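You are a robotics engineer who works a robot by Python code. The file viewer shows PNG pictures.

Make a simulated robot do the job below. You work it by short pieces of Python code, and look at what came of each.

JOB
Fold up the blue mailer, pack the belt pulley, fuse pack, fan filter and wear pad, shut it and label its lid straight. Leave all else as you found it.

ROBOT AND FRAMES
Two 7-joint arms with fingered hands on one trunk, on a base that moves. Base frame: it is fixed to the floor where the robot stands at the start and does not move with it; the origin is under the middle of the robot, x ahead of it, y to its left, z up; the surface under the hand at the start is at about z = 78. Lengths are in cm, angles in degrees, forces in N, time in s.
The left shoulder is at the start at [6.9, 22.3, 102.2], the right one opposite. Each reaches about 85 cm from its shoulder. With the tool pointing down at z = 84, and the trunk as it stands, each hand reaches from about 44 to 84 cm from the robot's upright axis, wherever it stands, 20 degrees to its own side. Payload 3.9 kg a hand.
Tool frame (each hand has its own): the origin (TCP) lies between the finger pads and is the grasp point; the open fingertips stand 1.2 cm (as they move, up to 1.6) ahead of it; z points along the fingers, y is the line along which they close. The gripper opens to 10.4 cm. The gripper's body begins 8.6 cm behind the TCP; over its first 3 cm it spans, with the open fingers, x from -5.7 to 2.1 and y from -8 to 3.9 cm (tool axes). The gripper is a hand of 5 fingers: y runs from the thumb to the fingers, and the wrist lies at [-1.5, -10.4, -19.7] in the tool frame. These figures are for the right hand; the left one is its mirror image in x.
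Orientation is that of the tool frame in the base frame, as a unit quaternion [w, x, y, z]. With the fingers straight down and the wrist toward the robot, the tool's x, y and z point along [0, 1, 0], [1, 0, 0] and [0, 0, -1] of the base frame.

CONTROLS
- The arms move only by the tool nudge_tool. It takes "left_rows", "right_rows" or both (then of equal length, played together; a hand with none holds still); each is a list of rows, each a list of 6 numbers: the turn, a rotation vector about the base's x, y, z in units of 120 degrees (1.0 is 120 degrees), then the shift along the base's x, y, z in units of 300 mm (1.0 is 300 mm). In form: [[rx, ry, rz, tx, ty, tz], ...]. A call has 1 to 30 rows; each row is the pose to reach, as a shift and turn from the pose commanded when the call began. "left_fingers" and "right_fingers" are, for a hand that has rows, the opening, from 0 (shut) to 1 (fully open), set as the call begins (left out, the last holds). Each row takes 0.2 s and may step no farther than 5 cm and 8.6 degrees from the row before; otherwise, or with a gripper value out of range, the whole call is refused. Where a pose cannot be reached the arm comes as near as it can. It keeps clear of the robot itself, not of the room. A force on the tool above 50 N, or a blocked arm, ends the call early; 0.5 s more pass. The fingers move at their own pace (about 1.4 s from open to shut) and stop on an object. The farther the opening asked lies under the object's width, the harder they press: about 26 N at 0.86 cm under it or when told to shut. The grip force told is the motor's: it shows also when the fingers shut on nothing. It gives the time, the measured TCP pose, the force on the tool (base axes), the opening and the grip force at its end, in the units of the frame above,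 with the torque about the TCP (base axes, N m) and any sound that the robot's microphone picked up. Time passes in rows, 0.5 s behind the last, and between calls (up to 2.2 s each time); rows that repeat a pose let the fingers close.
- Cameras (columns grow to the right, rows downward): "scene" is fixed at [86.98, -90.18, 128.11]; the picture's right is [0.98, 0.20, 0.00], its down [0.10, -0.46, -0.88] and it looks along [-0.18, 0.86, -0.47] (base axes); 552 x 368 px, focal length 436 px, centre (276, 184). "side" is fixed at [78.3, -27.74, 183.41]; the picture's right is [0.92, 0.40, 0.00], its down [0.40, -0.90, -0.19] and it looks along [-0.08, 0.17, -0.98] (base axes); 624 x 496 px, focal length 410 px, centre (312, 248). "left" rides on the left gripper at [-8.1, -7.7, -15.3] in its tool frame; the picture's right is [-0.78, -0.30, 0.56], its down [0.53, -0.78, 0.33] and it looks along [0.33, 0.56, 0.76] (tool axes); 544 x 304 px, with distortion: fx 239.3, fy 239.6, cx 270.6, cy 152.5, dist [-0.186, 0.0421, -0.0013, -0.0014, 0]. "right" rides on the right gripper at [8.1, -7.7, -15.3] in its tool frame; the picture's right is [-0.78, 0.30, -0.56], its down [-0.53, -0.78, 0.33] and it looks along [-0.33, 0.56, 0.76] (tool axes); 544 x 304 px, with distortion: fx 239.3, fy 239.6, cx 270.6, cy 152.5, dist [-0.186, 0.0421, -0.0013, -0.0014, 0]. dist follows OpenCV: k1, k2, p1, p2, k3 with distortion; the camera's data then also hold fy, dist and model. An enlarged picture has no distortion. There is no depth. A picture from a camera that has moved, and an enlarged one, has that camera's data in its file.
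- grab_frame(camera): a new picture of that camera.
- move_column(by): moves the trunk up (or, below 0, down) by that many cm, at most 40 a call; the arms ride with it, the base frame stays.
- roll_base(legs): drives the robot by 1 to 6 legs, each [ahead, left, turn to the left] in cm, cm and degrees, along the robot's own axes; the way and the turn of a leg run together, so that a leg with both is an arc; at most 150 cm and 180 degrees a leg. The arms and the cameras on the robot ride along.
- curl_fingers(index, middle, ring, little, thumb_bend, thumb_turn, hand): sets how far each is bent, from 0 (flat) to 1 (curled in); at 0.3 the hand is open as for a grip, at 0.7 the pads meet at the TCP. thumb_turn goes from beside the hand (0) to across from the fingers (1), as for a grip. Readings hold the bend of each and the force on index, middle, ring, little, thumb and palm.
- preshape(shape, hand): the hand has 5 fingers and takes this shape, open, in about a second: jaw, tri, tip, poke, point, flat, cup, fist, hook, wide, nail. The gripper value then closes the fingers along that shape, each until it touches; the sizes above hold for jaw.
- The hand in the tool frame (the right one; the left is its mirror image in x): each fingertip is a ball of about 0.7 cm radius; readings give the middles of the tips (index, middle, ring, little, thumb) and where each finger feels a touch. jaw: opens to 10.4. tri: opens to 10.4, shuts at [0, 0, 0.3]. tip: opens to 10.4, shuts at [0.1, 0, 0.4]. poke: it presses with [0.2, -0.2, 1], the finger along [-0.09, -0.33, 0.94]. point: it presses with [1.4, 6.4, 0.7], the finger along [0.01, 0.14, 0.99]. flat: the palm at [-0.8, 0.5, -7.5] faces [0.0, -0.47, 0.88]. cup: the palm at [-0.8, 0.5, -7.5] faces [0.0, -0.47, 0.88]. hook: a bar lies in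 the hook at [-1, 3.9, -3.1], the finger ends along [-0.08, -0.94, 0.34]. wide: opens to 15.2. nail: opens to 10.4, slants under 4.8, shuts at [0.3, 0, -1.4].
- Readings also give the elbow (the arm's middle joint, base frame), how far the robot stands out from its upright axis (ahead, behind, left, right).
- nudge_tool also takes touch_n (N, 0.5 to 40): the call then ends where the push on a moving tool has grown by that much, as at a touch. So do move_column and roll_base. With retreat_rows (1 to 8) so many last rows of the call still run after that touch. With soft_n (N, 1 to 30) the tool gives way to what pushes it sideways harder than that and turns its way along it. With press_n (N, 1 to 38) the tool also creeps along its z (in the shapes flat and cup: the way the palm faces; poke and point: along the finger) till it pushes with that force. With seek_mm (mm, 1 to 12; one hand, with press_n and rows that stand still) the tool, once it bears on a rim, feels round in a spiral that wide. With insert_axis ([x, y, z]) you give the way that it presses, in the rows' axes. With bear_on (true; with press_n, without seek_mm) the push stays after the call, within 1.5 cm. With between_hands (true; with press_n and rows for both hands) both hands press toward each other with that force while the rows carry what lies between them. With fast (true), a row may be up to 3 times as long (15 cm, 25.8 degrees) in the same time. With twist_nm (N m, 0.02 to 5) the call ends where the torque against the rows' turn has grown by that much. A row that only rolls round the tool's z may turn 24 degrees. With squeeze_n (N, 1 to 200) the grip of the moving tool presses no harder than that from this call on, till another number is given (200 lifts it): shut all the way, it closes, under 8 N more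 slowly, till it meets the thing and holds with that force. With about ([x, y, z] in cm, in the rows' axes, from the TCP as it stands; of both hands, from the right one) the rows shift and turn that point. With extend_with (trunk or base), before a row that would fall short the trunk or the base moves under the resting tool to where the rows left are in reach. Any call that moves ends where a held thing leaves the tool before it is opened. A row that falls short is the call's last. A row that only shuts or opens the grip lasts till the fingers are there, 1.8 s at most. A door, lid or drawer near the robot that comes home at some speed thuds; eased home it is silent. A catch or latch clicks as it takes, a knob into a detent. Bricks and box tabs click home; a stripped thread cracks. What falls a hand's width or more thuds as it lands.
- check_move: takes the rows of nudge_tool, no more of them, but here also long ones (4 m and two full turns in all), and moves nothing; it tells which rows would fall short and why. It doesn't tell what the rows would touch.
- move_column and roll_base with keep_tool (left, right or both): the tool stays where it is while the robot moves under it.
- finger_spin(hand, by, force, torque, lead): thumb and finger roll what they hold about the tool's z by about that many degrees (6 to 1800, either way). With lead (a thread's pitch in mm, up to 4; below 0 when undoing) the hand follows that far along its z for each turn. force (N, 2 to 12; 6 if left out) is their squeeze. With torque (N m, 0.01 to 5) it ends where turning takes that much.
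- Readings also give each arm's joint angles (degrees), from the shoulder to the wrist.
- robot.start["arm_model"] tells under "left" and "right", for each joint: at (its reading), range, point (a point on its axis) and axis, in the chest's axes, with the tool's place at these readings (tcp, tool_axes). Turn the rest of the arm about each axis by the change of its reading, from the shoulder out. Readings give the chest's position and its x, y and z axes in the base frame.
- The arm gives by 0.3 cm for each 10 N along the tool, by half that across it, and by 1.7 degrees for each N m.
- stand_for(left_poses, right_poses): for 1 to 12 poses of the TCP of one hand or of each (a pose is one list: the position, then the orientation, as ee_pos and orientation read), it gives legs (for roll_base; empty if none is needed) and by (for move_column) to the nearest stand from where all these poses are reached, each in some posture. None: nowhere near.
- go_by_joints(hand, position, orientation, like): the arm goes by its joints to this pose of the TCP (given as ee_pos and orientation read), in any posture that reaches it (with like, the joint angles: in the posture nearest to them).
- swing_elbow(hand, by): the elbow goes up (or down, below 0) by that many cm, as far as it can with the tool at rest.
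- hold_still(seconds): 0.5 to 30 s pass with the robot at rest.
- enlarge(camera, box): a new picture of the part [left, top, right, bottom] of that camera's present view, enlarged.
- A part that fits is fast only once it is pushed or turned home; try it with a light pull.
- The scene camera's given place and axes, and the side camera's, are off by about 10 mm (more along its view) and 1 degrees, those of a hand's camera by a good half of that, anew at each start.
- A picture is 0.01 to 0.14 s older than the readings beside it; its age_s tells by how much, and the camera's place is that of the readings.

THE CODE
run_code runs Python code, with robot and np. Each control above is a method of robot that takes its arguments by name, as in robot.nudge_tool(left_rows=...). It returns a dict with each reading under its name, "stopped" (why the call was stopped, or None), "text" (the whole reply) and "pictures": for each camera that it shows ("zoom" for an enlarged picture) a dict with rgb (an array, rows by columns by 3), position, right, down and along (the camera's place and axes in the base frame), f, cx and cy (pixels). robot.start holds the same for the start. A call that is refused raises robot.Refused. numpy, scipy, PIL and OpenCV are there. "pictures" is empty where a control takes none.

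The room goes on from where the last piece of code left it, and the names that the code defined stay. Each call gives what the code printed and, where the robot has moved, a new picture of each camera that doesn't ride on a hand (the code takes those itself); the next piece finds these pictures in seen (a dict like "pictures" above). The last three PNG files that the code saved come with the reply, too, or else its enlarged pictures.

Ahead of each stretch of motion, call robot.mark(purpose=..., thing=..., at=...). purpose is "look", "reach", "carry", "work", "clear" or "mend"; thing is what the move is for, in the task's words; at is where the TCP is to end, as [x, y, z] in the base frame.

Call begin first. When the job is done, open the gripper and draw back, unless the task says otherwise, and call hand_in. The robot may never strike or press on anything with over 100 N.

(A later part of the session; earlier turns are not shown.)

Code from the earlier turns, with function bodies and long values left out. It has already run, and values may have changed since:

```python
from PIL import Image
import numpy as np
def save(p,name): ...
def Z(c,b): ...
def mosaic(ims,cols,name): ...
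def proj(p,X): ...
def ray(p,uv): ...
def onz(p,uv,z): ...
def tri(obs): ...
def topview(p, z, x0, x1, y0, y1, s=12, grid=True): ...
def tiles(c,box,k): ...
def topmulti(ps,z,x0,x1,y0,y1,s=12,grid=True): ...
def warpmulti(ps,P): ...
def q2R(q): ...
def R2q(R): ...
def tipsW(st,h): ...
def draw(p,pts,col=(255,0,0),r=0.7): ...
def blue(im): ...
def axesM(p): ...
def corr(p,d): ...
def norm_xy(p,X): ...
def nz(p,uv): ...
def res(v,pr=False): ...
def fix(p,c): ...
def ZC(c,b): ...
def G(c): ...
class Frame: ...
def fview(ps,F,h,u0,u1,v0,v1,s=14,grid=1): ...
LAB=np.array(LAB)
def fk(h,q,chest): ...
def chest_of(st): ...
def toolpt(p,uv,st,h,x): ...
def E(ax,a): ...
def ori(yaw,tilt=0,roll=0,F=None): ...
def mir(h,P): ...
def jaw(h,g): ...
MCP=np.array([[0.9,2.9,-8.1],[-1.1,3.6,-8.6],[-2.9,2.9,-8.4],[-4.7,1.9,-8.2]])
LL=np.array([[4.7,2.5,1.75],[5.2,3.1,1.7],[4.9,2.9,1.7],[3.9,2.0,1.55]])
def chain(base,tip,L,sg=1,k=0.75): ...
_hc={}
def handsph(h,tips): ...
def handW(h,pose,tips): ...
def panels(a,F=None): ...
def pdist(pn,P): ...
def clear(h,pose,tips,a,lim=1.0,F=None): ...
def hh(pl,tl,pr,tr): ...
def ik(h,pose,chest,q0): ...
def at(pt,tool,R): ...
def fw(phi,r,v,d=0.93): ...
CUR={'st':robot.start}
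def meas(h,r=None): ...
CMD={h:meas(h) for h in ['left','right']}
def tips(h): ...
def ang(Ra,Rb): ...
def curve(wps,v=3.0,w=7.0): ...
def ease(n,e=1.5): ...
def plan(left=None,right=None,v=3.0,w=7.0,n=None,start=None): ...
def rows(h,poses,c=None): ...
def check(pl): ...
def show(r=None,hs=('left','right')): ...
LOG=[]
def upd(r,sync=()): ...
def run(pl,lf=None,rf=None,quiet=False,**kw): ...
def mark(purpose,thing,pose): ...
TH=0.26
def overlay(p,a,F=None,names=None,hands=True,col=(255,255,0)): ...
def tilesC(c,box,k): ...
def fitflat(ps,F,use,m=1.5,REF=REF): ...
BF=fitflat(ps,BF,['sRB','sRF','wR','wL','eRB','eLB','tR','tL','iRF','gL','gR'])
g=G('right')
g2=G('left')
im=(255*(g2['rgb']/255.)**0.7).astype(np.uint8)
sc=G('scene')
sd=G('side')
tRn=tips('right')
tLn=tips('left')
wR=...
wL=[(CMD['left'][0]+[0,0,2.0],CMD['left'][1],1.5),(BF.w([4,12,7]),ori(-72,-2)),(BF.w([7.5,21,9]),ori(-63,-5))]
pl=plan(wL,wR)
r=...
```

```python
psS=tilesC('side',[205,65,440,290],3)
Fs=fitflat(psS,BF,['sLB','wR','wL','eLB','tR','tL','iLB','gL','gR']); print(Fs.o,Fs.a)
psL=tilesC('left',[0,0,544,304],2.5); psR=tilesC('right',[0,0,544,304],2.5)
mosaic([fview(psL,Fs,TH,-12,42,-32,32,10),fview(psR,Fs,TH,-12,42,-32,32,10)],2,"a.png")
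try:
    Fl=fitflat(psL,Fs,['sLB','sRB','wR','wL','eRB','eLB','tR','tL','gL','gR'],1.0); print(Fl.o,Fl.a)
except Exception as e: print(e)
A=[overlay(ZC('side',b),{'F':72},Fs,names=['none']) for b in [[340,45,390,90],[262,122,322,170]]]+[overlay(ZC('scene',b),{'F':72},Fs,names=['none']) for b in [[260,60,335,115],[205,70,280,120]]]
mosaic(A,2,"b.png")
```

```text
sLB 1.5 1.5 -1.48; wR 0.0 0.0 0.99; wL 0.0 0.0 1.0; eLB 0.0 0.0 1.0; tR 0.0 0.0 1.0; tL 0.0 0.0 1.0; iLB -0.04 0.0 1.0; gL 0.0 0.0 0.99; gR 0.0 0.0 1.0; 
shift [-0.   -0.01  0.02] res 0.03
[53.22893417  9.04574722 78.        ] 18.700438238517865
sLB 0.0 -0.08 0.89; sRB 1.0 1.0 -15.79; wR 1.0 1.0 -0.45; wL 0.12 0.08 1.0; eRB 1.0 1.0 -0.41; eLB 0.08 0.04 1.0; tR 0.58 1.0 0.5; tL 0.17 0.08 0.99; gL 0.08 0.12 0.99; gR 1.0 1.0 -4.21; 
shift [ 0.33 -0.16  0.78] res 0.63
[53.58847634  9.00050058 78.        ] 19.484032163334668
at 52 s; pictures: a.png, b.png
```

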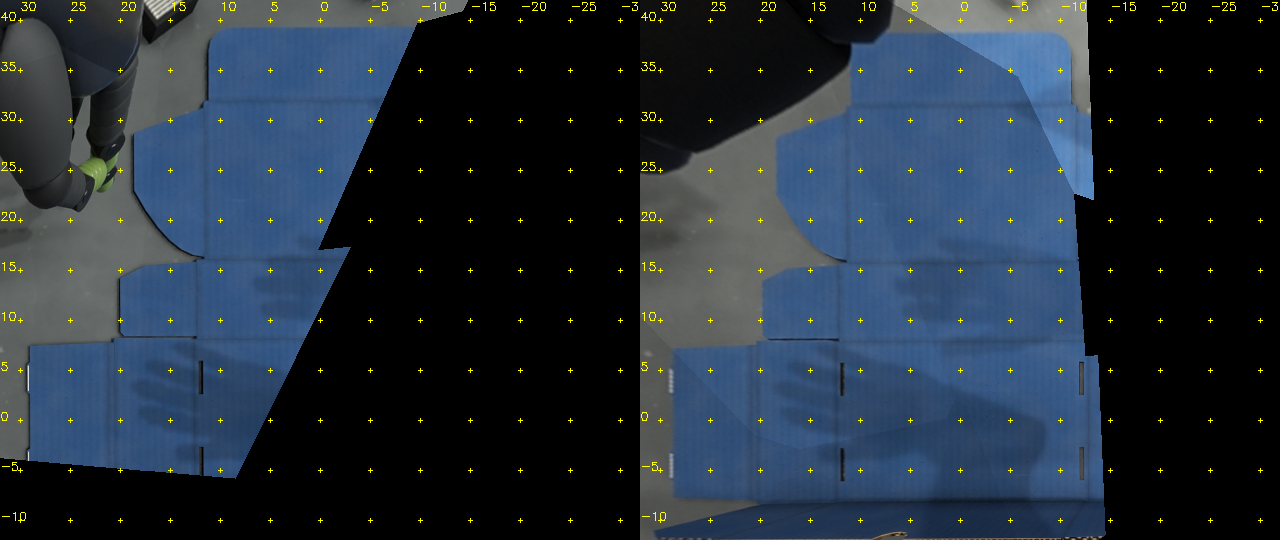

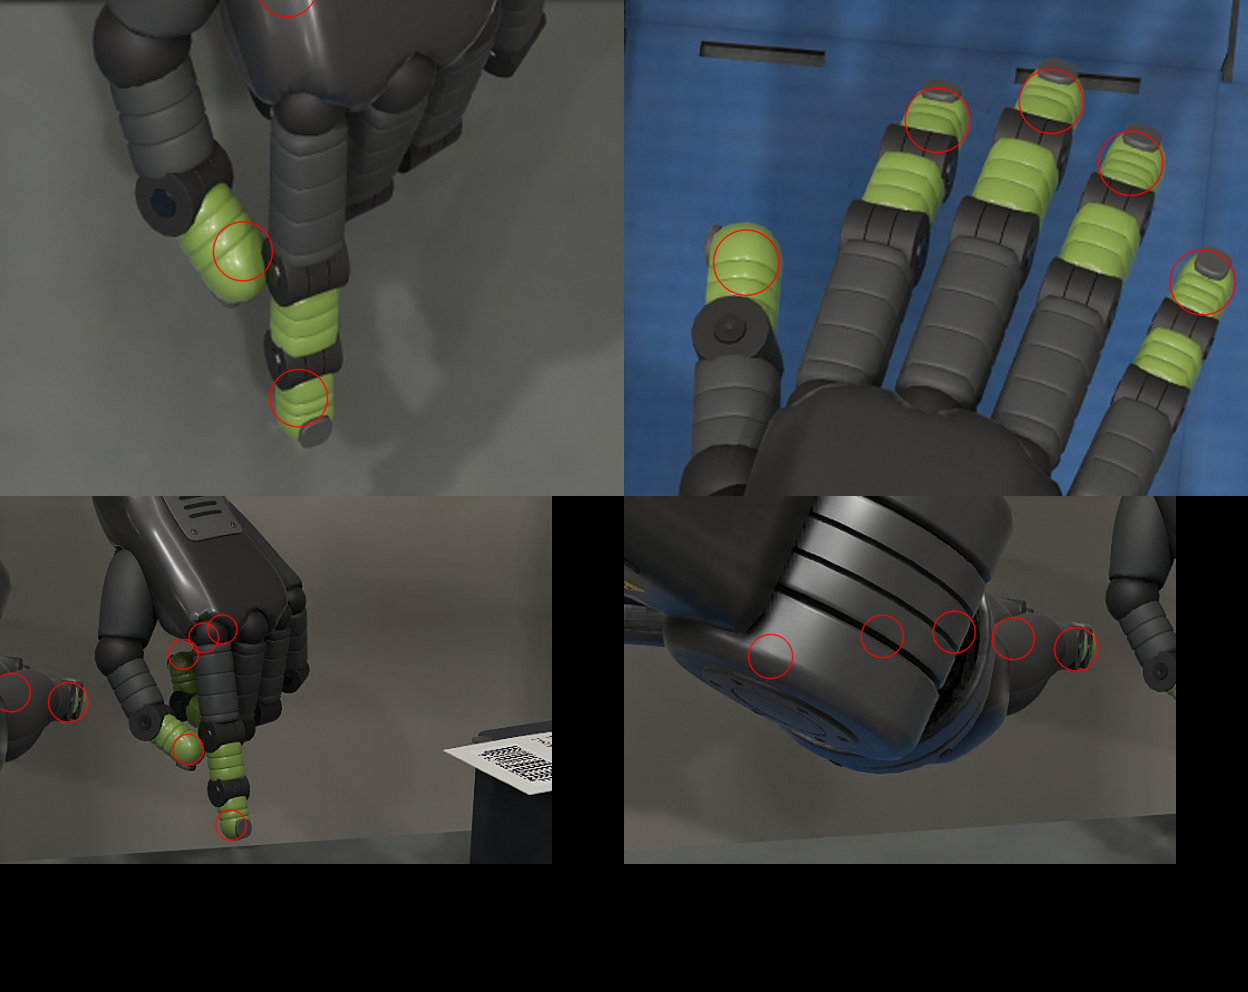

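```python
BF=Frame(Fs.o[0]+0.04,Fs.o[1]+0.05,Fs.a,78.0)
_hc.clear()
def handsph(h,tips):
    key=(h,np.round(tips,1).tobytes())
    if key in _hc: return _hc[key]
    T=mir(h,tips); S=[];N=[]
    def seg(a,b,r0,r1,n,name):
        for t in np.linspace(0,1,n): S.append(np.r_[np.array(a)*(1-t)+np.array(b)*t,r0*(1-t)+r1*t]); N.append(name)
    for i,nm in enumerate(['index','middle','ring','little']):
        c=chain(MCP[i],T[i],LL[i]); seg(c[0],c[1],1.0,0.9,5,nm+'1'); seg(c[1],c[2],.9,.78,4,nm+'2'); seg(c[2],c[3],.78,.7,3,nm+'3')
    c=chain(np.array([0.3,-3.0,-9.3]),T[4],np.array([4.5,3.3,2.35]),-1,1.0)
    if T[4][0]>1.0: c[0,0]=1.5; c[1,0]=max(c[1,0],3.9); c[2,0]=4.5
    seg(c[0],c[1],1.7,1.25,4,'thumb1'); seg(c[1],c[2],1.1,.95,4,'thumb2'); seg(c[2],c[3],.92,.74,4,'thumb3')
    for x,e in [(0.7,[0.7,2.2,-8.7]),(-1.5,[-1.5,2.6,-9.1]),(-4.2,[-4.4,1.0,-8.8])]: seg([x*0.8-0.3,-3.3,-11.2],e,1.9,1.45,5,'palm')
    seg([-1.5,-5.3,-12.9],[-1.5,-7.2,-15.5],3.3,3.7,3,'cuff'); seg([-1.5,-10.4,-19.7],[-1.5,-10.4,-19.7],5.8,5.8,1,'wrist')
    seg([8.6,-8.5,-16.4],[8.6,-8.5,-16.4],2.3,2.3,1,'cam'); seg([2,-7.5,-16],[7,-8.5,-16.4],.8,.8,4,'cam')
    S=np.array(S); S[:,:3]=mir(h,S[:,:3]); _hc[key]=(S,np.array(N)); return _hc[key]
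tRf=tips('right'); ST={'F':72}
for yaw,tilt,roll,u,v in [(90,24,-2,-1.3,-3.5),(86,24,-2,-0.9,-4),(84,24,-2,-0.7,-5)]:
    hp=at(BF.w([u,v,TH+0.78]),tRf[1],ori(yaw,tilt,roll))
    print(BF.l(hp[0]+tRf@hp[1].T).round(2).tolist())
    P,r_,N=handW('right',hp,tRf); print('wrist,cam',BF.l(P[N=='wrist']).round(1),BF.l(P[N=='cam'][0]).round(1))
    for phi in [130,135,140]: print(phi,{k:x for k,x in clear('right',hp,tRf,{'F':72,'B':phi,'lid':7},2).items() if k not in('base','table')})
    q,e=ik('right',hp,chest_of(CUR['st']),CUR['st']['right_joint angles']); print(q.round(),e,BF.l(fk('right',q,chest_of(CUR['st']))[2][3]))
print(BF.l([[64.0,-30,80]]))
pl_=ZC('side',[240,245,340,335]); print('pulley',BF.l(onz(pl_,(156,383),80)),'fuse',[BF.l(onz(pl_,uv,80)).round(1) for uv in [(395,62),(500,66),(494,236),(388,230)]]); save(pl_,'a.png')
```

```text
[[-3.55, -4.65, 1.04], [-1.3, -3.5, 1.04], [0.77, -4.5, 1.2], [3.03, -6.96, 1.6], [-6.5, -9.2, 1.33]]
wrist,cam [[ -1.2 -29.9   8.7]] [-11.2 -26.9   6.1]
130 {'F': ('thumb2', 0.14), 'B': ('little1', 1.18), 'FR': ('thumb2', 0.34), 'BR': ('palm', 0.87), 'SR': ('thumb1', -0.99), 'IR': ('cuff', 1.02)}
135 {'F': ('thumb2', 0.14), 'B': ('little1', 0.66), 'FR': ('thumb2', 0.34), 'BR': ('palm', 0.27), 'lid': ('little1', 1.51), 'WR': ('ring1', 1.62), 'SR': ('thumb1', -0.99), 'IR': ('cuff', 1.02)}
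140 {'F': ('thumb2', 0.14), 'B': ('little1', 0.14), 'FR': ('thumb2', 0.34), 'BR': ('palm', -0.36), 'lid': ('ring1', 0.95), 'WR': ('palm', 0.81), 'SR': ('thumb1', -0.99), 'IR': ('cuff', 1.02)}
[  98.   35. -146.   81. -161.  -51. -140.] 0.0036540255331418267 [-18.5481252  -36.39680818  32.71430781]
[[-3.23, -4.99, 1.04], [-0.9, -4.0, 1.04], [1.09, -5.14, 1.2], [3.18, -7.76, 1.6], [-6.49, -9.33, 1.33]]
wrist,cam [[ -2.6 -30.4   8.7]] [-12.4 -26.6   6.1]
130 {'F': ('thumb2', 0.01), 'B': ('little1', 1.23), 'FR': ('thumb1', 0.12), 'BR': ('palm', 1.27), 'SR': ('thumb1', -0.99), 'IR': ('cuff', 1.02)}
135 {'F': ('thumb2', 0.01), 'B': ('little1', 0.71), 'FR': ('thumb1', 0.12), 'BR': ('palm', 0.67), 'lid': ('little1', 1.54), 'WR': ('little1', 1.74), 'SR': ('thumb1', -0.99), 'IR': ('cuff', 1.02)}
140 {'F': ('thumb2', 0.01), 'B': ('little1', 0.18), 'FR': ('thumb1', 0.12), 'BR': ('palm', 0.03), 'lid': ('ring1', 0.99), 'WR': ('palm', 0.98), 'SR': ('thumb1', -0.99), 'IR': ('cuff', 1.02)}
[  98.   37. -146.   84. -160.  -47. -140.] 0.0035900113077772925 [-19.67013362 -37.53518306  32.75223286]
[[-3.06, -5.91, 1.04], [-0.7, -5.0, 1.04], [1.25, -6.21, 1.2], [3.25, -8.9, 1.6], [-6.47, -10.13, 1.33]]
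wrist,cam [[ -3.3 -31.3   8.7]] [-13.  -27.2   6.1]
130 {'F': ('thumb2', -0.04), 'B': ('little1', 1.27), 'FR': ('thumb1', -0.06), 'BR': ('little1', 1.29), 'SR': ('thumb1', -0.99), 'IR': ('thumb1', 0.5)}
135 {'F': ('thumb2', -0.04), 'B': ('little1', 0.74), 'FR': ('thumb1', -0.06), 'BR': ('little1', 0.77), 'lid': ('little1', 1.63), 'WR': ('ring1', 1.75), 'SR': ('thumb1', -0.99), 'IR': ('thumb1', 0.5)}
140 {'F': ('thumb2', -0.04), 'B': ('little1', 0.21), 'FR': ('thumb1', -0.06), 'BR': ('palm', 0.18), 'lid': ('ring1', 0.97), 'WR': ('ring1', 1.03), 'SR': ('thumb1', -0.99), 'IR': ('thumb1', 0.5)}
[  98.   39. -146.   84. -160.  -46. -140.] 0.003654634480818493 [-20.46667406 -38.27916078  32.75106294]
[[ -2.37033815 -40.47239456   2.        ]]
pulley [ -1.57625967 -39.66911462   2.        ] fuse [array([  7.7, -23.9,   2. ]), array([ 12.6, -23.6,   2. ]), array([ 13.1, -31.6,   2. ]), array([  8.2, -31.8,   2. ])]
at 52 s; pictures: a.png
```

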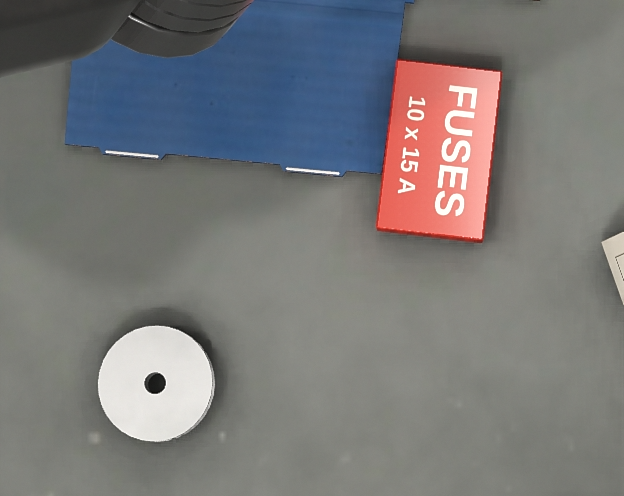

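```python
tLp=tips('left')
holdR=at(BF.w([-0.9,-4.5,TH+0.74]),tRf[1],ori(87,21,-1))
Rn=ori(-72,-7)
wR=[(holdR[0]+BF.R@[0.5,0,5],holdR[1]),(holdR[0]+[0,0,0.6],holdR[1],1.5)]
wL=[at(BF.w([23.5,20.3,4.0]),tLp[0],Rn),at(BF.w([24.2,20.0,1.3]),tLp[0],Rn)+(1.2,)]
LABP=np.array([LAB[3]*(1-a)+LAB[0]*a+(LAB[1]-LAB[0])*b for a in np.linspace(0,1,6) for b in np.linspace(0,1,8)])
def labd(h,pose,tp):
    P,r_,N=handW(h,pose,tp); d=np.linalg.norm(P[:,None]-LABP[None],axis=-1).min(1)-r_; return round(float(d.min()),1)
pl=plan(wL,wR)
for a,b in zip(pl['left'],pl['right']): print(clear('left',a,tLp,ST),labd('left',a,tLp),clear('right',b,tRf,ST))
r=check(pl)
if 'short' not in r['text']:
    mark("reach","blue mailer back wall",pl['left'][-1]); run(pl)
    mark("work","blue mailer",holdR)
    r=run({'right':[CMD['right']]*5},press_n=25,bear_on=True)
    print(BF.l(tipsW(r,'right')).round(2),BF.l(tipsW(r,'left'))[0].round(2))
    mosaic([overlay(ZC('left',[230,90,400,190]),ST),overlay(ZC('side',[330,80,400,135]),ST),overlay(ZC('scene',[270,105,345,155]),ST),overlay(G('right'),ST)],2,"a.png")
```

```text
{} 8.8 {}
{} 7.3 {}
{} 6.0 {}
{} 5.0 {}
{} 4.3 {}
{} 3.9 {}
{} 3.7 {}
{} 3.4 {}
{'table': ('index3', 0.83)} 3.2 {'base': ('thumb2', 0.73), 'F': ('thumb2', 0.59), 'FR': ('thumb2', 0.6), 'SR': ('thumb1', 0.6), 'table': ('thumb1', 0.86)}
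{'table': ('index3', 0.6)} 3.2 {'base': ('thumb2', 0.37), 'F': ('thumb2', 0.45), 'FR': ('thumb2', 0.47), 'SR': ('thumb1', 0.24), 'table': ('thumb1', 0.5)}
check: right hand would fall short: row 3, 4, 5, 6, 7, 8 (row 3: joint 3, 5 at its end (1 is at the shoulder); short by 3.2 cm and 2.0 degrees; another posture of the arm reaches the last pose; with extend_with the robot looks for a place from which the rows are in reach)
left fingertips at the last pose, as now bent (base frame): [[69.7, 35.7, 79.3], [68.0, 41.8, 85.8], [69.0, 42.9, 86.2], [70.0, 43.6, 86.4], [67.8, 37.2, 82.5]]
right fingertips at the last pose, as now bent (base frame): [[52.0, 2.8, 79.8], [53.9, 4.5, 79.7], [56.1, 4.2, 79.8], [59.0, 2.4, 80.3], [50.4, -2.4, 80.3]]
at 52 s; pictures: scene, side
```

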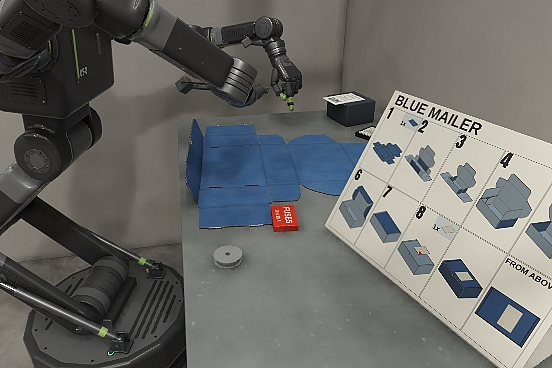

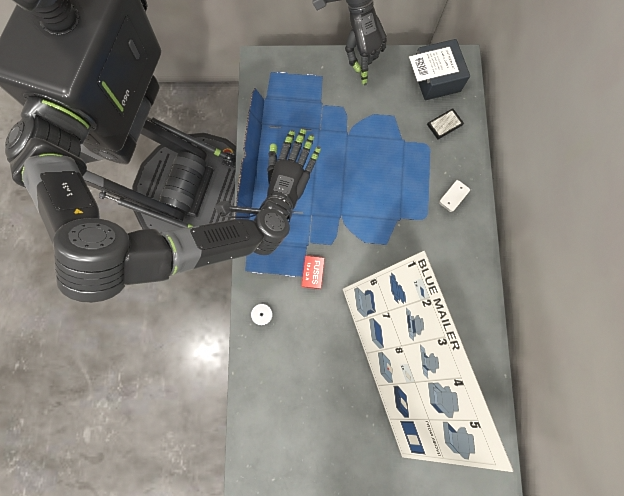

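```python
ch=chest_of(CUR['st']); q0=np.array(CUR['st']['right_joint angles'])
up=(holdR[0]+BF.R@[1.5,-2,15],holdR[1])
def sweep(h,q0,q1,tp,ch):
    out=[]
    for t in np.linspace(0,1,11):
        p,R,pts=fk(h,q0*(1-t)+q1*t,ch); P,r_,N=handW(h,(p,R),tp); L=BF.l(P); i=(L[:,2]-r_).argmin()
        out.append((BF.l(p).round(0).tolist(),round(float(L[i,2]-r_[i]),1),str(N[i]),clear(h,(p,R),tp,ST,2)))
    return out
for seed in [[70,45,-60,90,80,-50,-20],[95,40,-100,95,70,-20,0],[120,35,-140,95,20,40,68],[110,38,-120,95,30,20,50]]:
    q1,e=ik('right',up,ch,np.array(seed,float)); q2,e2=ik('right',holdR,ch,q1)
    print(q1.round(),round(e,2),'->',q2.round(),round(e2,2),'elbow',BF.l(fk('right',q2,ch)[2][3]).round())
    for o in sweep('right',q0,q1,tRf,ch): print('    ',o)
```

```text
[ 55.  50. -45.  92. 118. -77. -69.] 0.0 -> [ 42.  44. -50.  84. 113. -69. -85.] 0.0 elbow [-31. -38.  14.]
     ([2.0, -8.0, 15.0], 19.3, 'thumb1', {})
     ([4.0, -1.0, 23.0], 22.1, 'wrist', {})
     ([9.0, 0.0, 33.0], 21.3, 'wrist', {})
     ([14.0, -6.0, 39.0], 20.9, 'wrist', {})
     ([20.0, -15.0, 40.0], 20.7, 'wrist', {})
     ([23.0, -25.0, 34.0], 20.6, 'wrist', {})
     ([22.0, -32.0, 24.0], 12.6, 'middle2', {})
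     ([18.0, -32.0, 13.0], 3.5, 'middle3', {})
     ([11.0, -28.0, 6.0], 0.6, 'index3', {'BR': ('index3', 0.32), 'SR': ('index3', 0.78), 'IR': ('index3', 1.97), 'table': ('index3', 0.58)})
     ([5.0, -21.0, 5.0], 5.0, 'middle3', {})
     ([-1.0, -16.0, 10.0], 14.9, 'thumb1', {})
[ 72.  56. -72.  92. 132. -67. -77.] 0.0 -> [ 57.  50. -75.  84. 130. -58. -92.] 0.0 elbow [-29. -41.  20.]
     ([2.0, -8.0, 15.0], 19.3, 'thumb1', {})
     ([5.0, -2.0, 23.0], 22.2, 'wrist', {})
     ([10.0, -3.0, 31.0], 21.4, 'wrist', {})
     ([16.0, -9.0, 37.0], 20.8, 'wrist', {})
     ([21.0, -19.0, 37.0], 20.4, 'wrist', {})
     ([23.0, -28.0, 31.0], 19.8, 'ring1', {})
     ([21.0, -34.0, 21.0], 9.6, 'middle3', {})
     ([16.0, -34.0, 11.0], 1.3, 'middle3', {'table': ('middle3', 1.27)})
     ([10.0, -30.0, 5.0], -0.8, 'middle3', {'BR': ('middle3', -0.52), 'SR': ('middle3', -0.44), 'IR': ('index3', -0.7), 'table': ('middle3', -0.7)})
     ([4.0, -22.0, 4.0], 4.3, 'middle3', {})
     ([-1.0, -16.0, 10.0], 14.9, 'thumb1', {})
[ 114.   50. -134.   92.   -7.   53.   75.] 0.0 -> [  91.   44. -129.   84.   -5.   46.   59.] 0.0 elbow [-23. -40.  30.]
     ([2.0, -8.0, 15.0], 19.3, 'thumb1', {})
     ([6.0, -7.0, 17.0], 20.4, 'little3', {})
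     ([10.0, -8.0, 19.0], 18.2, 'little3', {})
     ([14.0, -11.0, 20.0], 14.4, 'little3', {})
     ([17.0, -15.0, 19.0], 10.2, 'little3', {})
     ([18.0, -19.0, 17.0], 5.9, 'ring3', {})
     ([17.0, -22.0, 13.0], 2.2, 'middle3', {})
     ([13.0, -23.0, 9.0], 1.4, 'middle3', {'BR': ('middle3', 1.63), 'SR': ('middle3', 1.14), 'IR': ('index3', 1.19), 'table': ('middle3', 1.4)})
     ([9.0, -22.0, 7.0], 3.3, 'index3', {})
     ([3.0, -19.0, 7.0], 8.4, 'index3', {})
     ([-1.0, -16.0, 10.0], 14.9, 'thumb1', {})
[ 114.   50. -134.   92.   -7.   53.   75.] 0.0 -> [  91.   44. -129.   84.   -5.   46.   59.] 0.0 elbow [-23. -40.  30.]
     ([2.0, -8.0, 15.0], 19.3, 'thumb1', {})
     ([6.0, -7.0, 17.0], 20.4, 'little3', {})
     ([10.0, -8.0, 19.0], 18.2, 'little3', {})
     ([14.0, -11.0, 20.0], 14.4, 'little3', {})
     ([17.0, -15.0, 19.0], 10.2, 'little3', {})
     ([18.0, -19.0, 17.0], 5.9, 'ring3', {})
     ([17.0, -22.0, 13.0], 2.2, 'middle3', {})
     ([13.0, -23.0, 9.0], 1.4, 'middle3', {'BR': ('middle3', 1.63), 'SR': ('middle3', 1.15), 'IR': ('index3', 1.2), 'table': ('middle3', 1.41)})
     ([9.0, -22.0, 7.0], 3.3, 'index3', {})
     ([3.0, -19.0, 7.0], 8.4, 'index3', {})
     ([-1.0, -16.0, 10.0], 14.9, 'thumb1', {})
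at 52 s; pictures: none, as the robot has not moved
```

```python
sc=fix(robot.start['pictures']['scene'],'scene'); sd=fix(robot.start['pictures']['side'],'side')
b_tl,e=tri([(sd,(424,251)),(sc,(395,90))]); b_bl,e2=tri([(sd,(343,288)),(sc,(326,227))]); print(b_tl,e,b_bl,e2)
b_br=onz(sd,(403,458),b_bl[2]); b_tr=onz(sd,(514,472),b_tl[2]); print(BF.l([b_tl,b_bl,b_br,b_tr]).round(1))
BOARD=np.array([b_bl+(b_tl-b_bl)*a+(b_br-b_bl)*b for a in np.linspace(0,1,14) for b in np.linspace(0,1,20)])
def boardd(h,pose,tp):
    P,r_,N=handW(h,pose,tp); return round(float((np.linalg.norm(P[:,None]-BOARD[None],axis=-1).min(1)-r_).min()),1)
def sweep2(q0,q1):
    a=fk('right',q0,ch)[0]; b=fk('right',q1,ch)[0]; dev=0;low=99;bd=99;sink=0;fr=99
    for t in np.linspace(0,1,21):
        p,R,pts=fk('right',q0*(1-t)+q1*t,ch); P,r_,N=handW('right',(p,R),tRf)
        s_=np.clip((p-a)@(b-a)/((b-a)@(b-a)),0,1); dev=max(dev,np.linalg.norm(p-a-s_*(b-a))); sink=max(sink,min(a[2],b[2])-p[2])
        low=min(low,(P[:,2]-r_).min()-78); bd=min(bd,boardd('right',(p,R),tRf))
    return 'end',BF.l(b).round(0),'dev %.1f sink %.1f low %.1f board %.1f'%(dev,sink,low,bd)
for q1 in [(70,45,-70,100,115,-25,-65),(70,50,-60,110,115,-25,-65),(70,50,-55,110,110,-40,-60),(75,50,-60,115,100,-20,-50),(65,50,-50,115,110,-45,-60),(80,50,-70,115,115,-30,-60),(60,50,-55,115,115,-30,-65),(80,50,-70,115,115,-50,-60)]:
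    q1=np.array(q1,float); R=BF.R.T@fk('right',q1,ch)[1]; print(q1,sweep2(q0,q1),'z',R[:,2].round(2),'y',R[:,1].round(2))
```

```text
[ 91.32939077  -4.47114094 104.67970408] [array([-0.5, -0.2]), array([ 0.5, -0. ])] [ 80.5432956  -14.33218176  78.09118998] [array([0.4, 0.1]), array([-0.6, -0. ])]
[[ 31.7 -25.1  26.7]
 [ 18.3 -30.9   0.1]
 [ 35.7 -69.8   0.1]
 [ 49.3 -63.3  26.7]]
[ 70.  45. -70. 100. 115. -25. -65.] ('end', array([11., -4., 16.]), 'dev 18.4 sink 1.9 low 7.9 board 9.6') z [ 0.53  0.42 -0.74] y [0.16 0.8  0.57]
[ 70.  50. -60. 110. 115. -25. -65.] ('end', array([ 8., -4., 26.]), 'dev 15.4 sink 0.0 low 15.2 board 12.4') z [ 0.64  0.48 -0.6 ] y [0.02 0.77 0.63]
[ 70.  50. -55. 110. 110. -40. -60.] ('end', array([ 6., -6., 25.]), 'dev 20.1 sink 0.0 low 16.3 board 10.9') z [ 0.56  0.42 -0.72] y [-0.    0.87  0.5 ]
[ 75.  50. -60. 115. 100. -20. -50.] ('end', array([ 7., -3., 31.]), 'dev 13.2 sink 0.0 low 19.3 board 16.3') z [ 0.73  0.46 -0.51] y [-0.03  0.76  0.64]
[ 65.  50. -50. 115. 110. -45. -60.] ('end', array([ 2., -4., 24.]), 'dev 22.9 sink 0.0 low 15.4 board 12.3') z [ 0.5   0.45 -0.74] y [-0.08  0.87  0.48]
[ 80.  50. -70. 115. 115. -30. -60.] ('end', array([ 3., -1., 25.]), 'dev 21.0 sink 0.0 low 15.1 board 13.4') z [ 0.52  0.48 -0.71] y [-0.07  0.85  0.52]
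[ 60.  50. -55. 115. 115. -30. -65.] ('end', array([ 3., -2., 22.]), 'dev 19.4 sink 0.0 low 11.2 board 13.9') z [ 0.52  0.55 -0.66] y [-0.    0.77  0.64]
[ 80.  50. -70. 115. 115. -50. -60.] ('end', array([-2., -3., 19.]), 'dev 27.8 sink 0.0 low 11.2 board 10.2') z [ 0.32  0.34 -0.88] y [-0.16  0.94  0.31]
at 52 s; pictures: none, as the robot has not moved
```

```python
q1=np.array((75,50,-60,115,100,-20,-50),float); p1,R1,_=fk('right',q1,ch)
U_,_,Vt=np.linalg.svd(R1); R1=U_@Vt
mark("reach","blue mailer",(p1,R1))
try:
    r=upd(robot.go_by_joints(hand='right',position=[float(x) for x in p1],orientation=[float(x) for x in R2q(R1)],like=[float(x) for x in q1]),('left','right')); show()
    pl=plan(wL,[(holdR[0]+BF.R@[1.0,0,12],ori(88,28)),(holdR[0]+BF.R@[0.4,0,4],holdR[1]),(holdR[0]+[0,0,0.6],holdR[1],1.5)],v=3.8)
    for a,b in zip(pl['left'],pl['right']): print(clear('left',a,tLp,ST),labd('left',a,tLp),clear('right',b,tRf,ST))
    r=check(pl)
except robot.Refused as e: print('refused',e)
```

```text
t 58.4 stopped: None {}
  left tcp(box) [16.46 29.75  7.63] err [0. 0. 0.] 0.0 F(box) [-0.3  0.2  0.3] ff [0.0, 0.0, 0.0, 0.0, 0.1, 0.0] open 0.0 q [59, 54, -45, 88, 81, -74, -22]
  right tcp(box) [ 7.19 -2.85 31.34] err [0. 0. 0.] 0.0 F(box) [-0.2  0.4 -1.2] ff [0.0, 0.0, 0.1, 0.1, 0.0, 0.1] open 9.58 q [89, 54, -78, 115, 116, -10, -62]
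{} 9.1 {}
{} 8.1 {}
{} 7.3 {}
{} 6.5 {}
{} 5.8 {}
{} 5.3 {}
{} 4.7 {}
{} 4.4 {}
{} 4.1 {}
{} 3.9 {}
{} 3.8 {}
{} 3.7 {}
{} 3.5 {}
{} 3.4 {}
{} 3.3 {'F': ('thumb2', 0.88), 'FR': ('thumb2', 0.89)}
{'table': ('index3', 0.72)} 3.2 {'base': ('thumb2', 0.49), 'F': ('thumb2', 0.52), 'FR': ('thumb2', 0.53), 'SR': ('thumb1', 0.36), 'table': ('thumb1', 0.62)}
{'table': ('index3', 0.6)} 3.2 {'base': ('thumb2', 0.37), 'F': ('thumb2', 0.45), 'FR': ('thumb2', 0.47), 'SR': ('thumb1', 0.24), 'table': ('thumb1', 0.5)}
check: every row is in reach
left fingertips at the last pose, as now bent (base frame): [[69.7, 35.8, 79.2], [68.0, 41.8, 86.0], [69.1, 42.9, 86.6], [70.0, 43.6, 87.0], [67.8, 37.4, 82.5]]
right fingertips at the last pose, as now bent (base frame): [[52.1, 2.8, 79.8], [53.9, 4.5, 79.7], [56.2, 4.2, 79.8], [59.1, 2.4, 80.3], [50.4, -2.4, 80.4]]
at 58 s; pictures: scene, side
```

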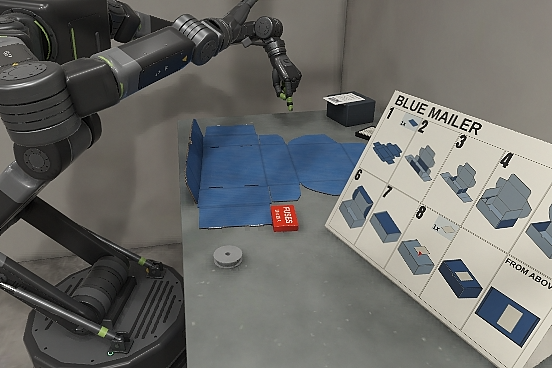

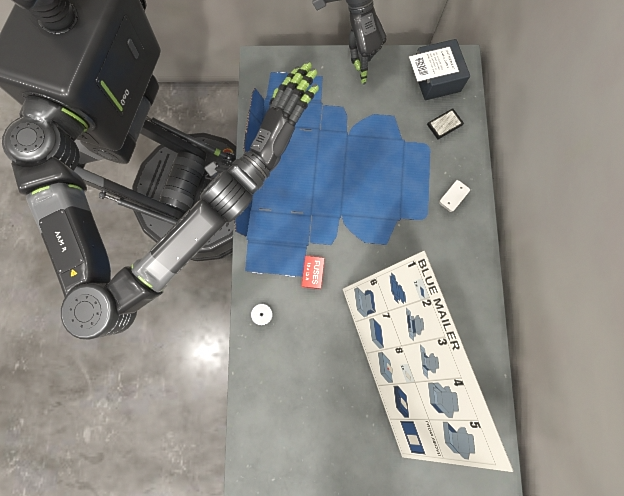

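```python
mark("reach","blue mailer back wall",pl['left'][-1]); run(pl)
CMD['left']=meas('left')
mark("work","blue mailer",holdR)
r=run({'right':[CMD['right']]*6},press_n=24,bear_on=True)
print(BF.l(tipsW(r,'right')).round(2),BF.l(tipsW(r,'left'))[0].round(2))
mosaic([overlay(ZC('left',[230,90,400,190]),ST),overlay(ZC('side',[330,80,400,135]),ST),overlay(ZC('scene',[270,105,345,155]),ST),overlay(G('right'),ST)],2,"a.png")
```

```text
>> left joints allow a turn about the tool's z of: [30.0, -170.0] | right joints allow a turn about the tool's z of: [40.0, -120.0]
t 62.1 stopped: None {}
  left tcp(box) [23.67 26.    2.25] err [ 0.07 -0.04  0.06] 0.3 F(box) [ 0.2 -0.4 -0.5] ff [0.0, 0.0, 0.0, 0.0, 0.0, 0.1] open 0.0 q [67, 36, -48, 55, 81, -77, -53]
  right tcp(box) [ -2.44 -13.67  -3.86] err [-0.06 -0.    0.18] 0.4 F(box) [-0.1 -0.3 -0.1] ff [0.0, 0.0, 0.0, 0.0, 0.0, 0.0] open 9.58 q [58, 50, -76, 85, 131, -58, -92]
  >> left_mean force: [0.14, 0.19, -0.06] | right_mean force: [-0.69, -0.2, 8.91] | right_still pressing with: 24 | right_touch: [[1.14, 9.7, -2.41], [-1.06, 10.7, -1.93], [-3.17, 9.87, -2.18], [-5.6, 7.36, -3.16], [4.31, 5.45, -4.21]] | right joints allow a turn about the tool's z of: [50.0, -110.0]
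t 63.8 stopped: None {}
  right tcp(box) [ -2.35 -13.81  -5.73] err [0. 0. 0.] 0.0 F(box) [-1.8 -0.8 18.1] ff [5.3, 4.5, 3.1, 0.8, 5.6, 0.0] open 0.0 q [55, 48, -74, 81, 133, -59, -97]
[[ -3.33  -5.78   0.76]
 [ -1.01  -4.75   0.75]
 [  1.18  -5.81   0.71]
 [  3.25  -8.54   0.8 ]
 [ -6.44 -10.27   0.82]] [24.02 20.13  1.29]
at 64 s; pictures: scene, side, a.png
```

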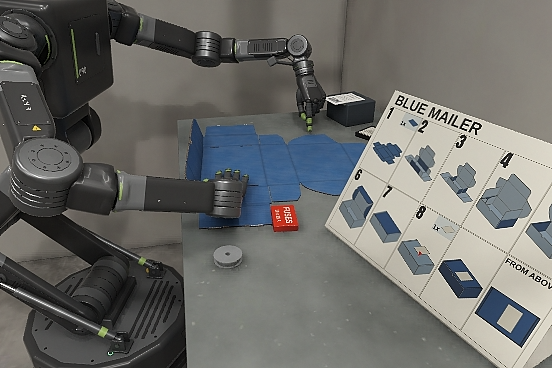

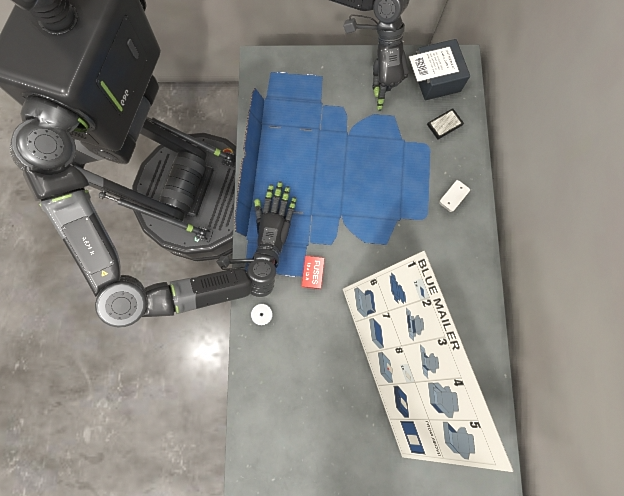

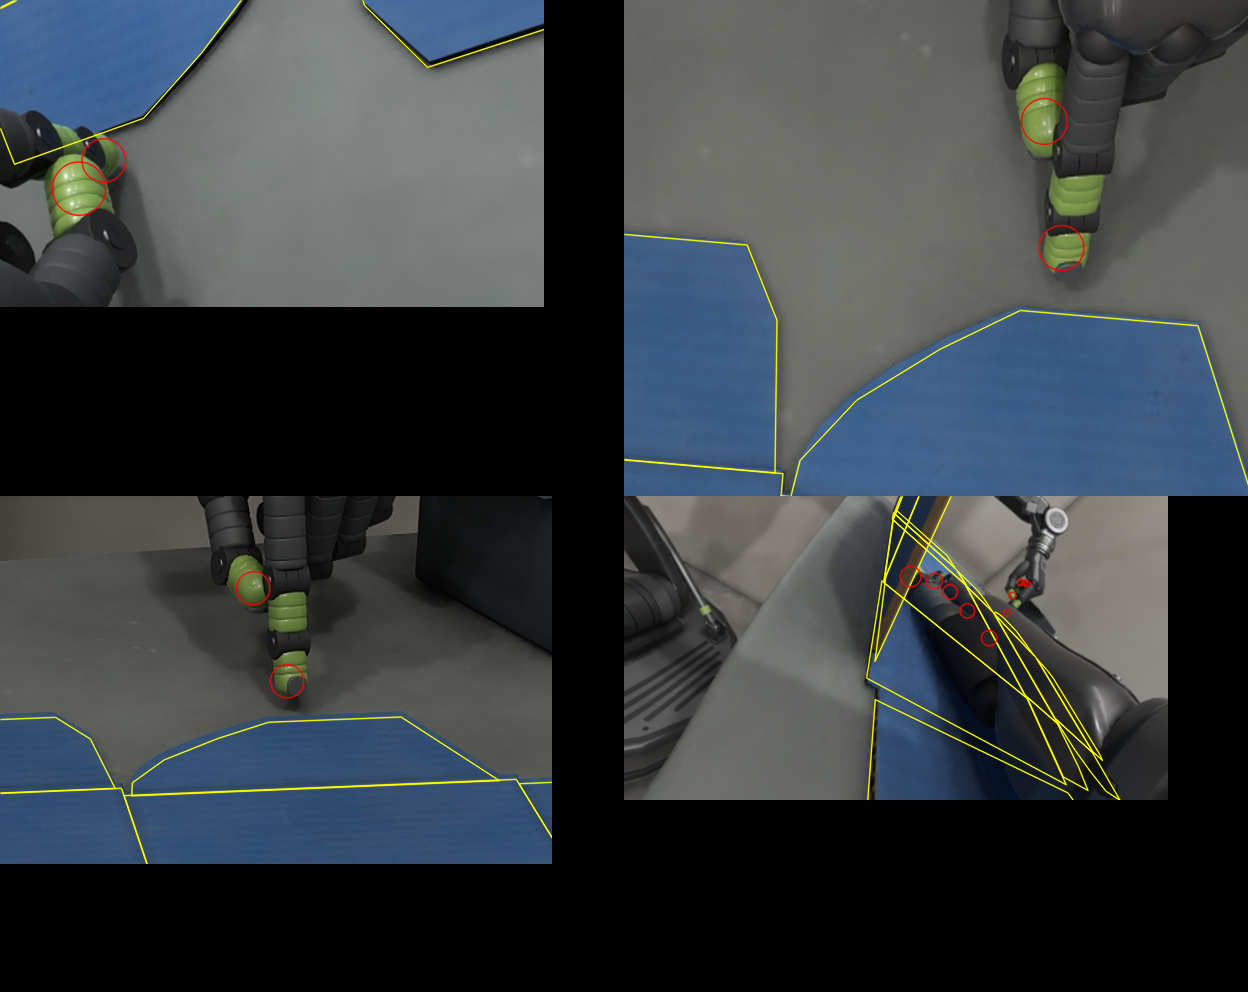

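```python
P,r_,N=handW('right',meas('right'),tips('right')); print('wrist',BF.l(P[N=='wrist']).round(1),tips('right'))
def tipL(i=0,h='left'): return BF.l(tipsW(CUR['st'],h))[i]
def line(h,d,step):
    d=BF.R@np.array(d,float); n=int(np.ceil(np.linalg.norm(d)/step)); return {h:[(CMD[h][0]+d*(k+1)/n,CMD[h][1]) for k in range(n)]}
tLp=tips('left')
mark("reach","blue mailer lid wing",at(BF.w([24.3,19.3,0.7]),tLp[0],Rn))
r=run(line('left',[0.1,-0.35,-0.95],0.14),touch_n=1.8); print(tipL().round(2)); show(r,('right',))
```

```text
wrist [[ -2.  -31.2   8.3]] [[ 1.26  9.9  -2.83]
 [-1.01 10.93 -2.33]
 [-3.25 10.02 -2.64]
 [-5.45  7.63 -3.72]
 [ 4.14  5.68 -4.77]]
  >> right_still pressing with: 24 | right_touch: [[1.24, 9.51, -2.15], [-0.88, 10.46, -1.59], [-3.21, 9.56, -1.99], -, [4.1, 5.39, -4.12]] | left joints allow a turn about the tool's z of: [20.0, -170.0] | stopped in row 8 (left hand): the force on the tool changed by as much as was asked; the commanded pose now lies on the row's line, as far along as the tool got
t 66.2 stopped: stopped in row 8 (left hand): the force on the tool changed by as much as was asked; the commanded pose now lies on the row's line, as far along as the tool got {}
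  left tcp(box) [23.52 25.66  1.53] err [0. 0. 0.] 0.0 F(box) [ 0.5  0.2 -0.4] ff [0.1, 0.1, 0.1, 0.0, 0.0, 0.1] open 9.6 q [67, 35, -48, 54, 81, -76, -54]
[24.32 19.2   0.95]
t 66.2 stopped: stopped in row 8 (left hand): the force on the tool changed by as much as was asked; the commanded pose now lies on the row's line, as far along as the tool got {}
  right tcp(box) [ -2.27 -13.6   -5.57] err [0.08 0.21 0.16] 1.3 F(box) [-1.3  3.1 23.4] ff [8.2, 7.8, 4.6, 0.3, 3.2, 0.0] open 0.0 q [55, 48, -74, 80, 134, -60, -98]
at 66 s; pictures: scene, side
```

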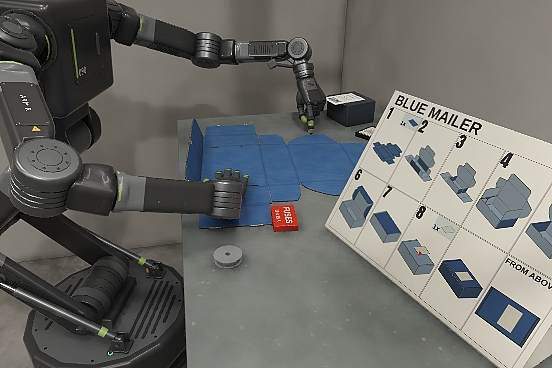

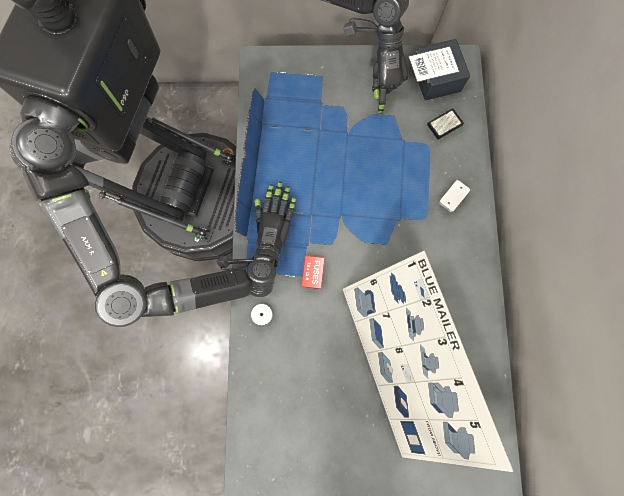

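```python
print('\n'.join(l for l in LOG[-1].split('\n') if l.startswith('left')))
print('\n'.join(l for l in LOG[-2].split('\n') if l.startswith('left')))
mosaic([overlay(ZC('left',[250,105,340,165]),ST),overlay(ZC('side',[360,90,405,125]),ST),overlay(ZC('scene',[285,112,335,147]),ST),overlay(G('left'),ST)],2,"a.png")
```

```text
left_ee_pos: [67.32, 40.94, 79.53]
left_orientation: [-0.057, 0.947, 0.316, -0.02]
left_wrist_force: [0.4, 0.3, -0.4]
left_moment: [0.01, 0.01, -0.01]
left_opening: 9.6
left_finger_force: 0.2
left_shape: point
left_bend: [0.28, 1.0, 1.0, 1.0, 0.99, 0.87]
left_finger forces: [0.1, 0.1, 0.1, 0.0, 0.0, 0.1]
left_fingertips: [[-1.26, 6.41, -0.19], [0.99, -0.75, -5.71], [2.51, -1.04, -6.33], [3.67, -1.01, -6.77], [-1.72, 3.09, -2.67]]
left_joint angles: [66.7, 34.7, -48.3, 53.8, 81.1, -76.0, -54.0]
left_elbow: [33.21, 46.99, 99.03]
left joints allow a turn about the tool's z of: [20.0, -170.0]
left_ee_pos: [67.08, 41.27, 80.37]
left_orientation: [-0.057, 0.947, 0.317, -0.02]
left_wrist_force: [0.0, 0.1, 0.7]
left_mean force: [0.14, 0.19, -0.06]
left_moment: [0.01, -0.01, 0.01]
left_opening: 0.0
left_finger_force: 0.1
left_shape: point
left_bend: [0.29, 1.0, 1.0, 1.0, 0.99, 0.87]
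left_finger forces: [0.0, 0.0, 0.0, 0.0, 0.0, 0.0]
left_fingertips: [[-1.27, 5.9, 0.37], [0.99, -0.75, -5.71], [2.51, -1.04, -6.33], [3.67, -1.01, -6.77], [-1.72, 3.09, -2.67]]
left_joint angles: [67.1, 35.4, -48.3, 54.8, 81.4, -76.8, -53.4]
left_elbow: [33.15, 47.64, 99.3]
at 66 s; pictures: a.png
```

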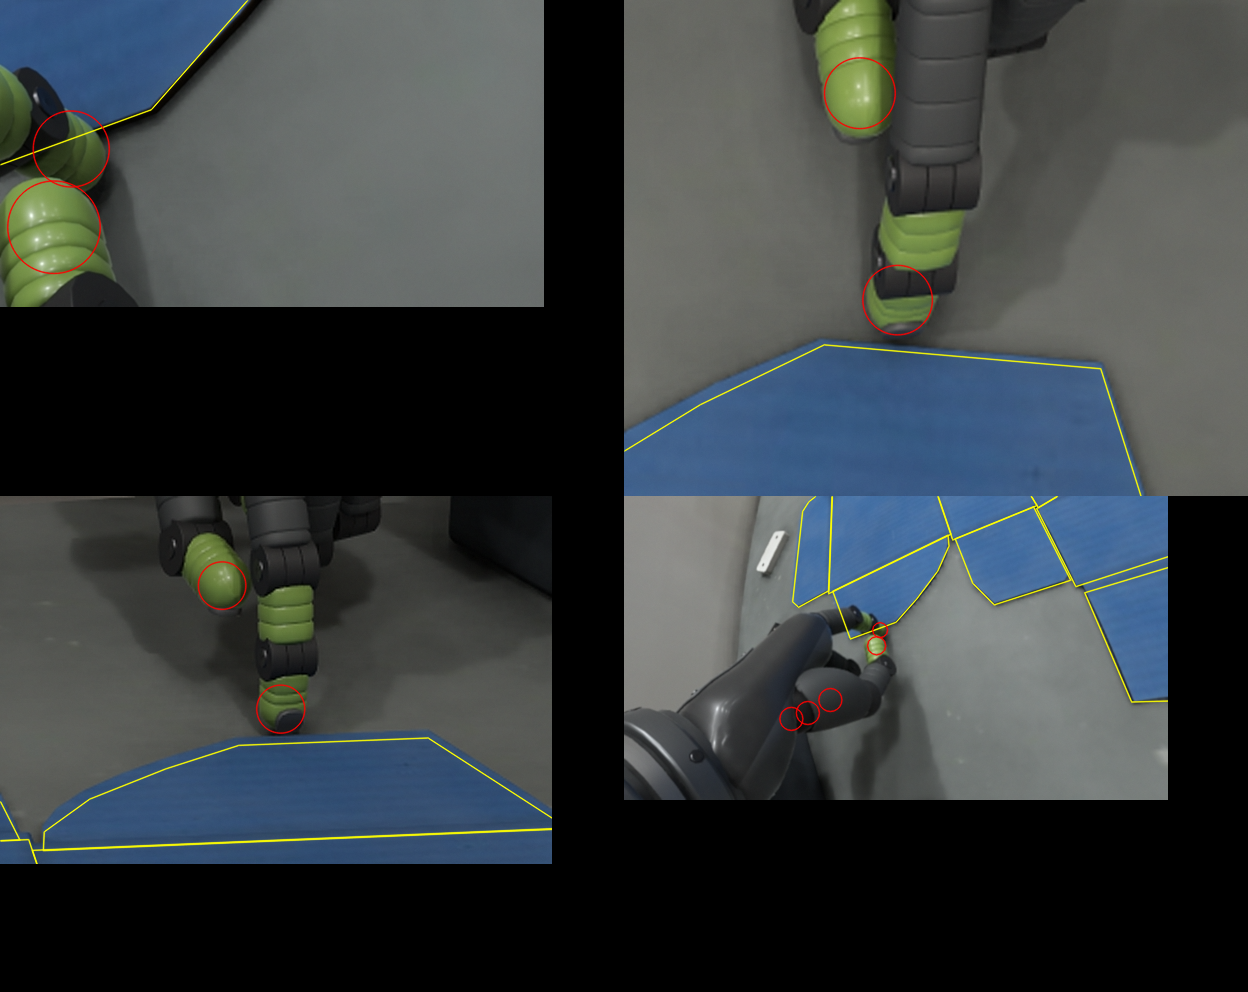

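```python
a=ZC('side',[360,90,405,125]); b=ZC('scene',[285,112,335,147]); c=ZC('left',[250,105,340,165])
mL=meas('left')
for nm,ua,ub in [('PIP',(290,184),(284,72)),('DIP',(292,268),(287,163)),('nail',(273,327),(288,224))]:
    X,e=tri([(a,ua),(b,ub)]); print(nm,BF.l(X).round(2),'tool',(mL[1].T@(X-mL[0])).round(2),e)
print('DIP disc',toolpt(c,(40,97),CUR['st'],'left',-2.0))
mosaic([ZC('scene',[300,120,320,137])['rgb'],ZC('left',[215,100,305,160])['rgb'],ZC('side',[372,100,390,117])['rgb'],ZC('right',[370,85,420,125])['rgb']],2,"a.png")
```

```text
PIP [24.09 19.08  5.32] tool [-1.52  5.93 -4.53] [array([6.5, 1.7]), array([-4.6, -0.1])]
DIP [24.43 18.97  2.57] tool [-1.23  6.46 -1.83] [array([-1.1, -0.3]), array([0.8, 0. ])]
nail [24.41 18.68  0.8 ] tool [-1.33  6.95 -0.1 ] [array([2.1, 0.5]), array([-1.5, -0. ])]
DIP disc [-2.    5.94 -2.17]
at 66 s; pictures: a.png
```

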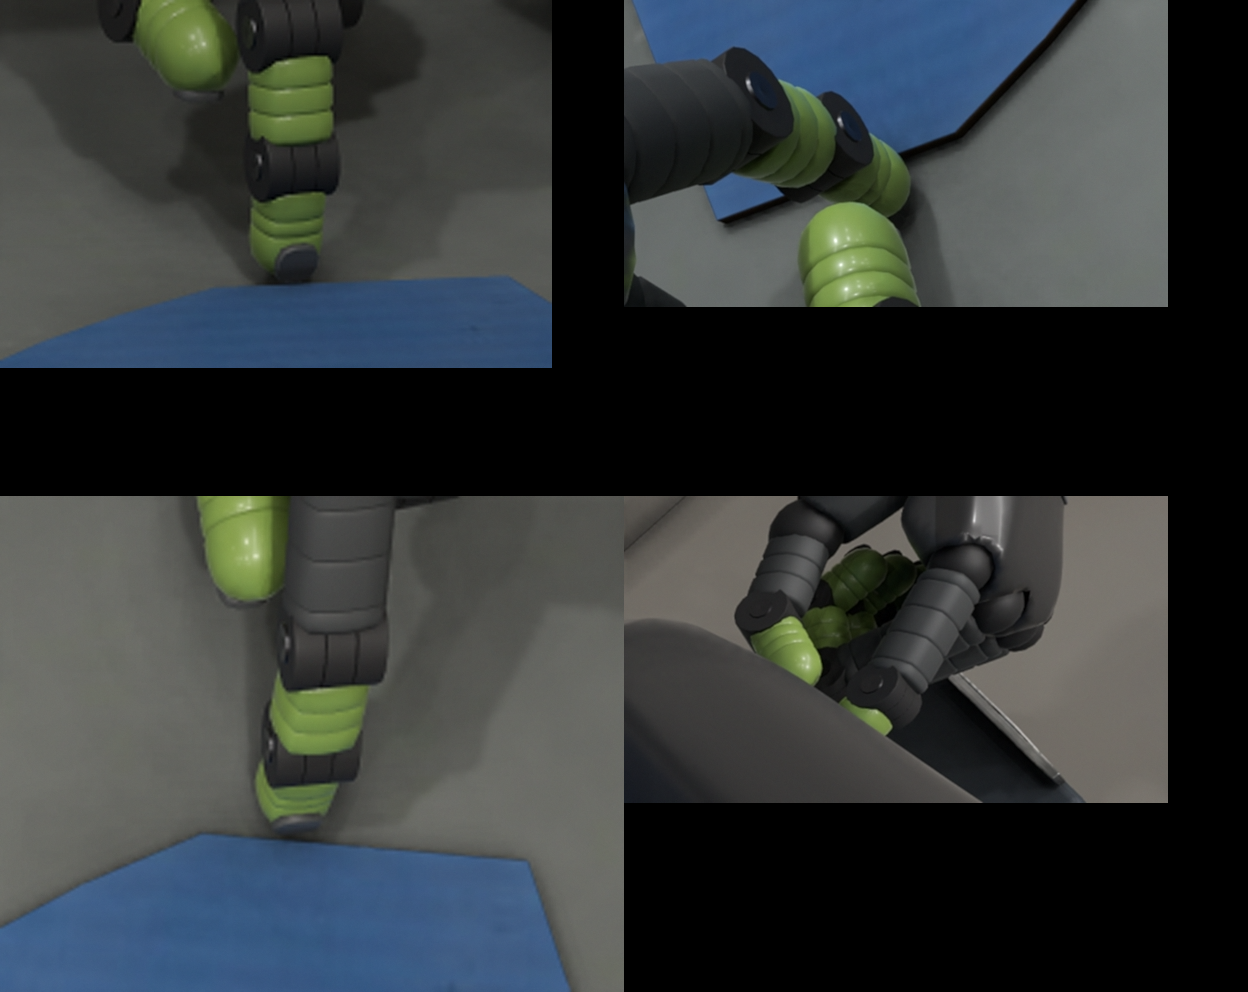

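```python
tLp=tips('left'); CMD['left']=meas('left'); Rn=ori(-72,-4)
wL=[at(BF.w([24.25,19.65,0.85]),tLp[0],Rn)+(0.4,),at(BF.w([24.3,19.55,0.68]),tLp[0],Rn)+(0.2,),at(BF.w([24.45,18.85,0.68]),tLp[0],Rn)+(0.3,)]
pl=plan(wL); mark("work","blue mailer lid wing",pl['left'][-1]); r=run(pl); print(tipL().round(2),tips('left')[0]); show(r,('right',))
mosaic([ZC('scene',[300,120,320,137])['rgb'],ZC('left',[215,100,305,160])['rgb'],ZC('side',[372,100,390,117])['rgb']],2,"a.png")
```

```text
>> left_touch: [[-1.7, 6.51, 0.5], -, -, -, -] | right_still pressing with: 24 | right_touch: [[1.24, 9.51, -2.12], [-1.16, 10.46, -1.64], [-3.3, 9.49, -1.91], [-5.4, 7.18, -2.83], -] | left joints allow a turn about the tool's z of: [20.0, -170.0]
t 68.2 stopped: None {}
  left tcp(box) [23.6  25.41  1.12] err [-0.06  0.07  0.18] 0.3 F(box) [0.4 2.3 3.2] ff [5.3, 0.1, 0.1, 0.0, 0.1, 0.0] open 9.6 q [65, 35, -46, 54, 83, -74, -56]
[24.16 19.21  0.62] [-1.38  6.09  0.1 ]
t 68.2 stopped: None {}
  right tcp(box) [ -2.27 -13.58  -5.54] err [0.08 0.23 0.19] 1.5 F(box) [-1.9  3.1 23.3] ff [9.1, 9.6, 3.7, 0.4, 0.3, 0.0] open 0.0 q [55, 48, -74, 80, 134, -60, -98]
at 68 s; pictures: scene, side, a.png
```

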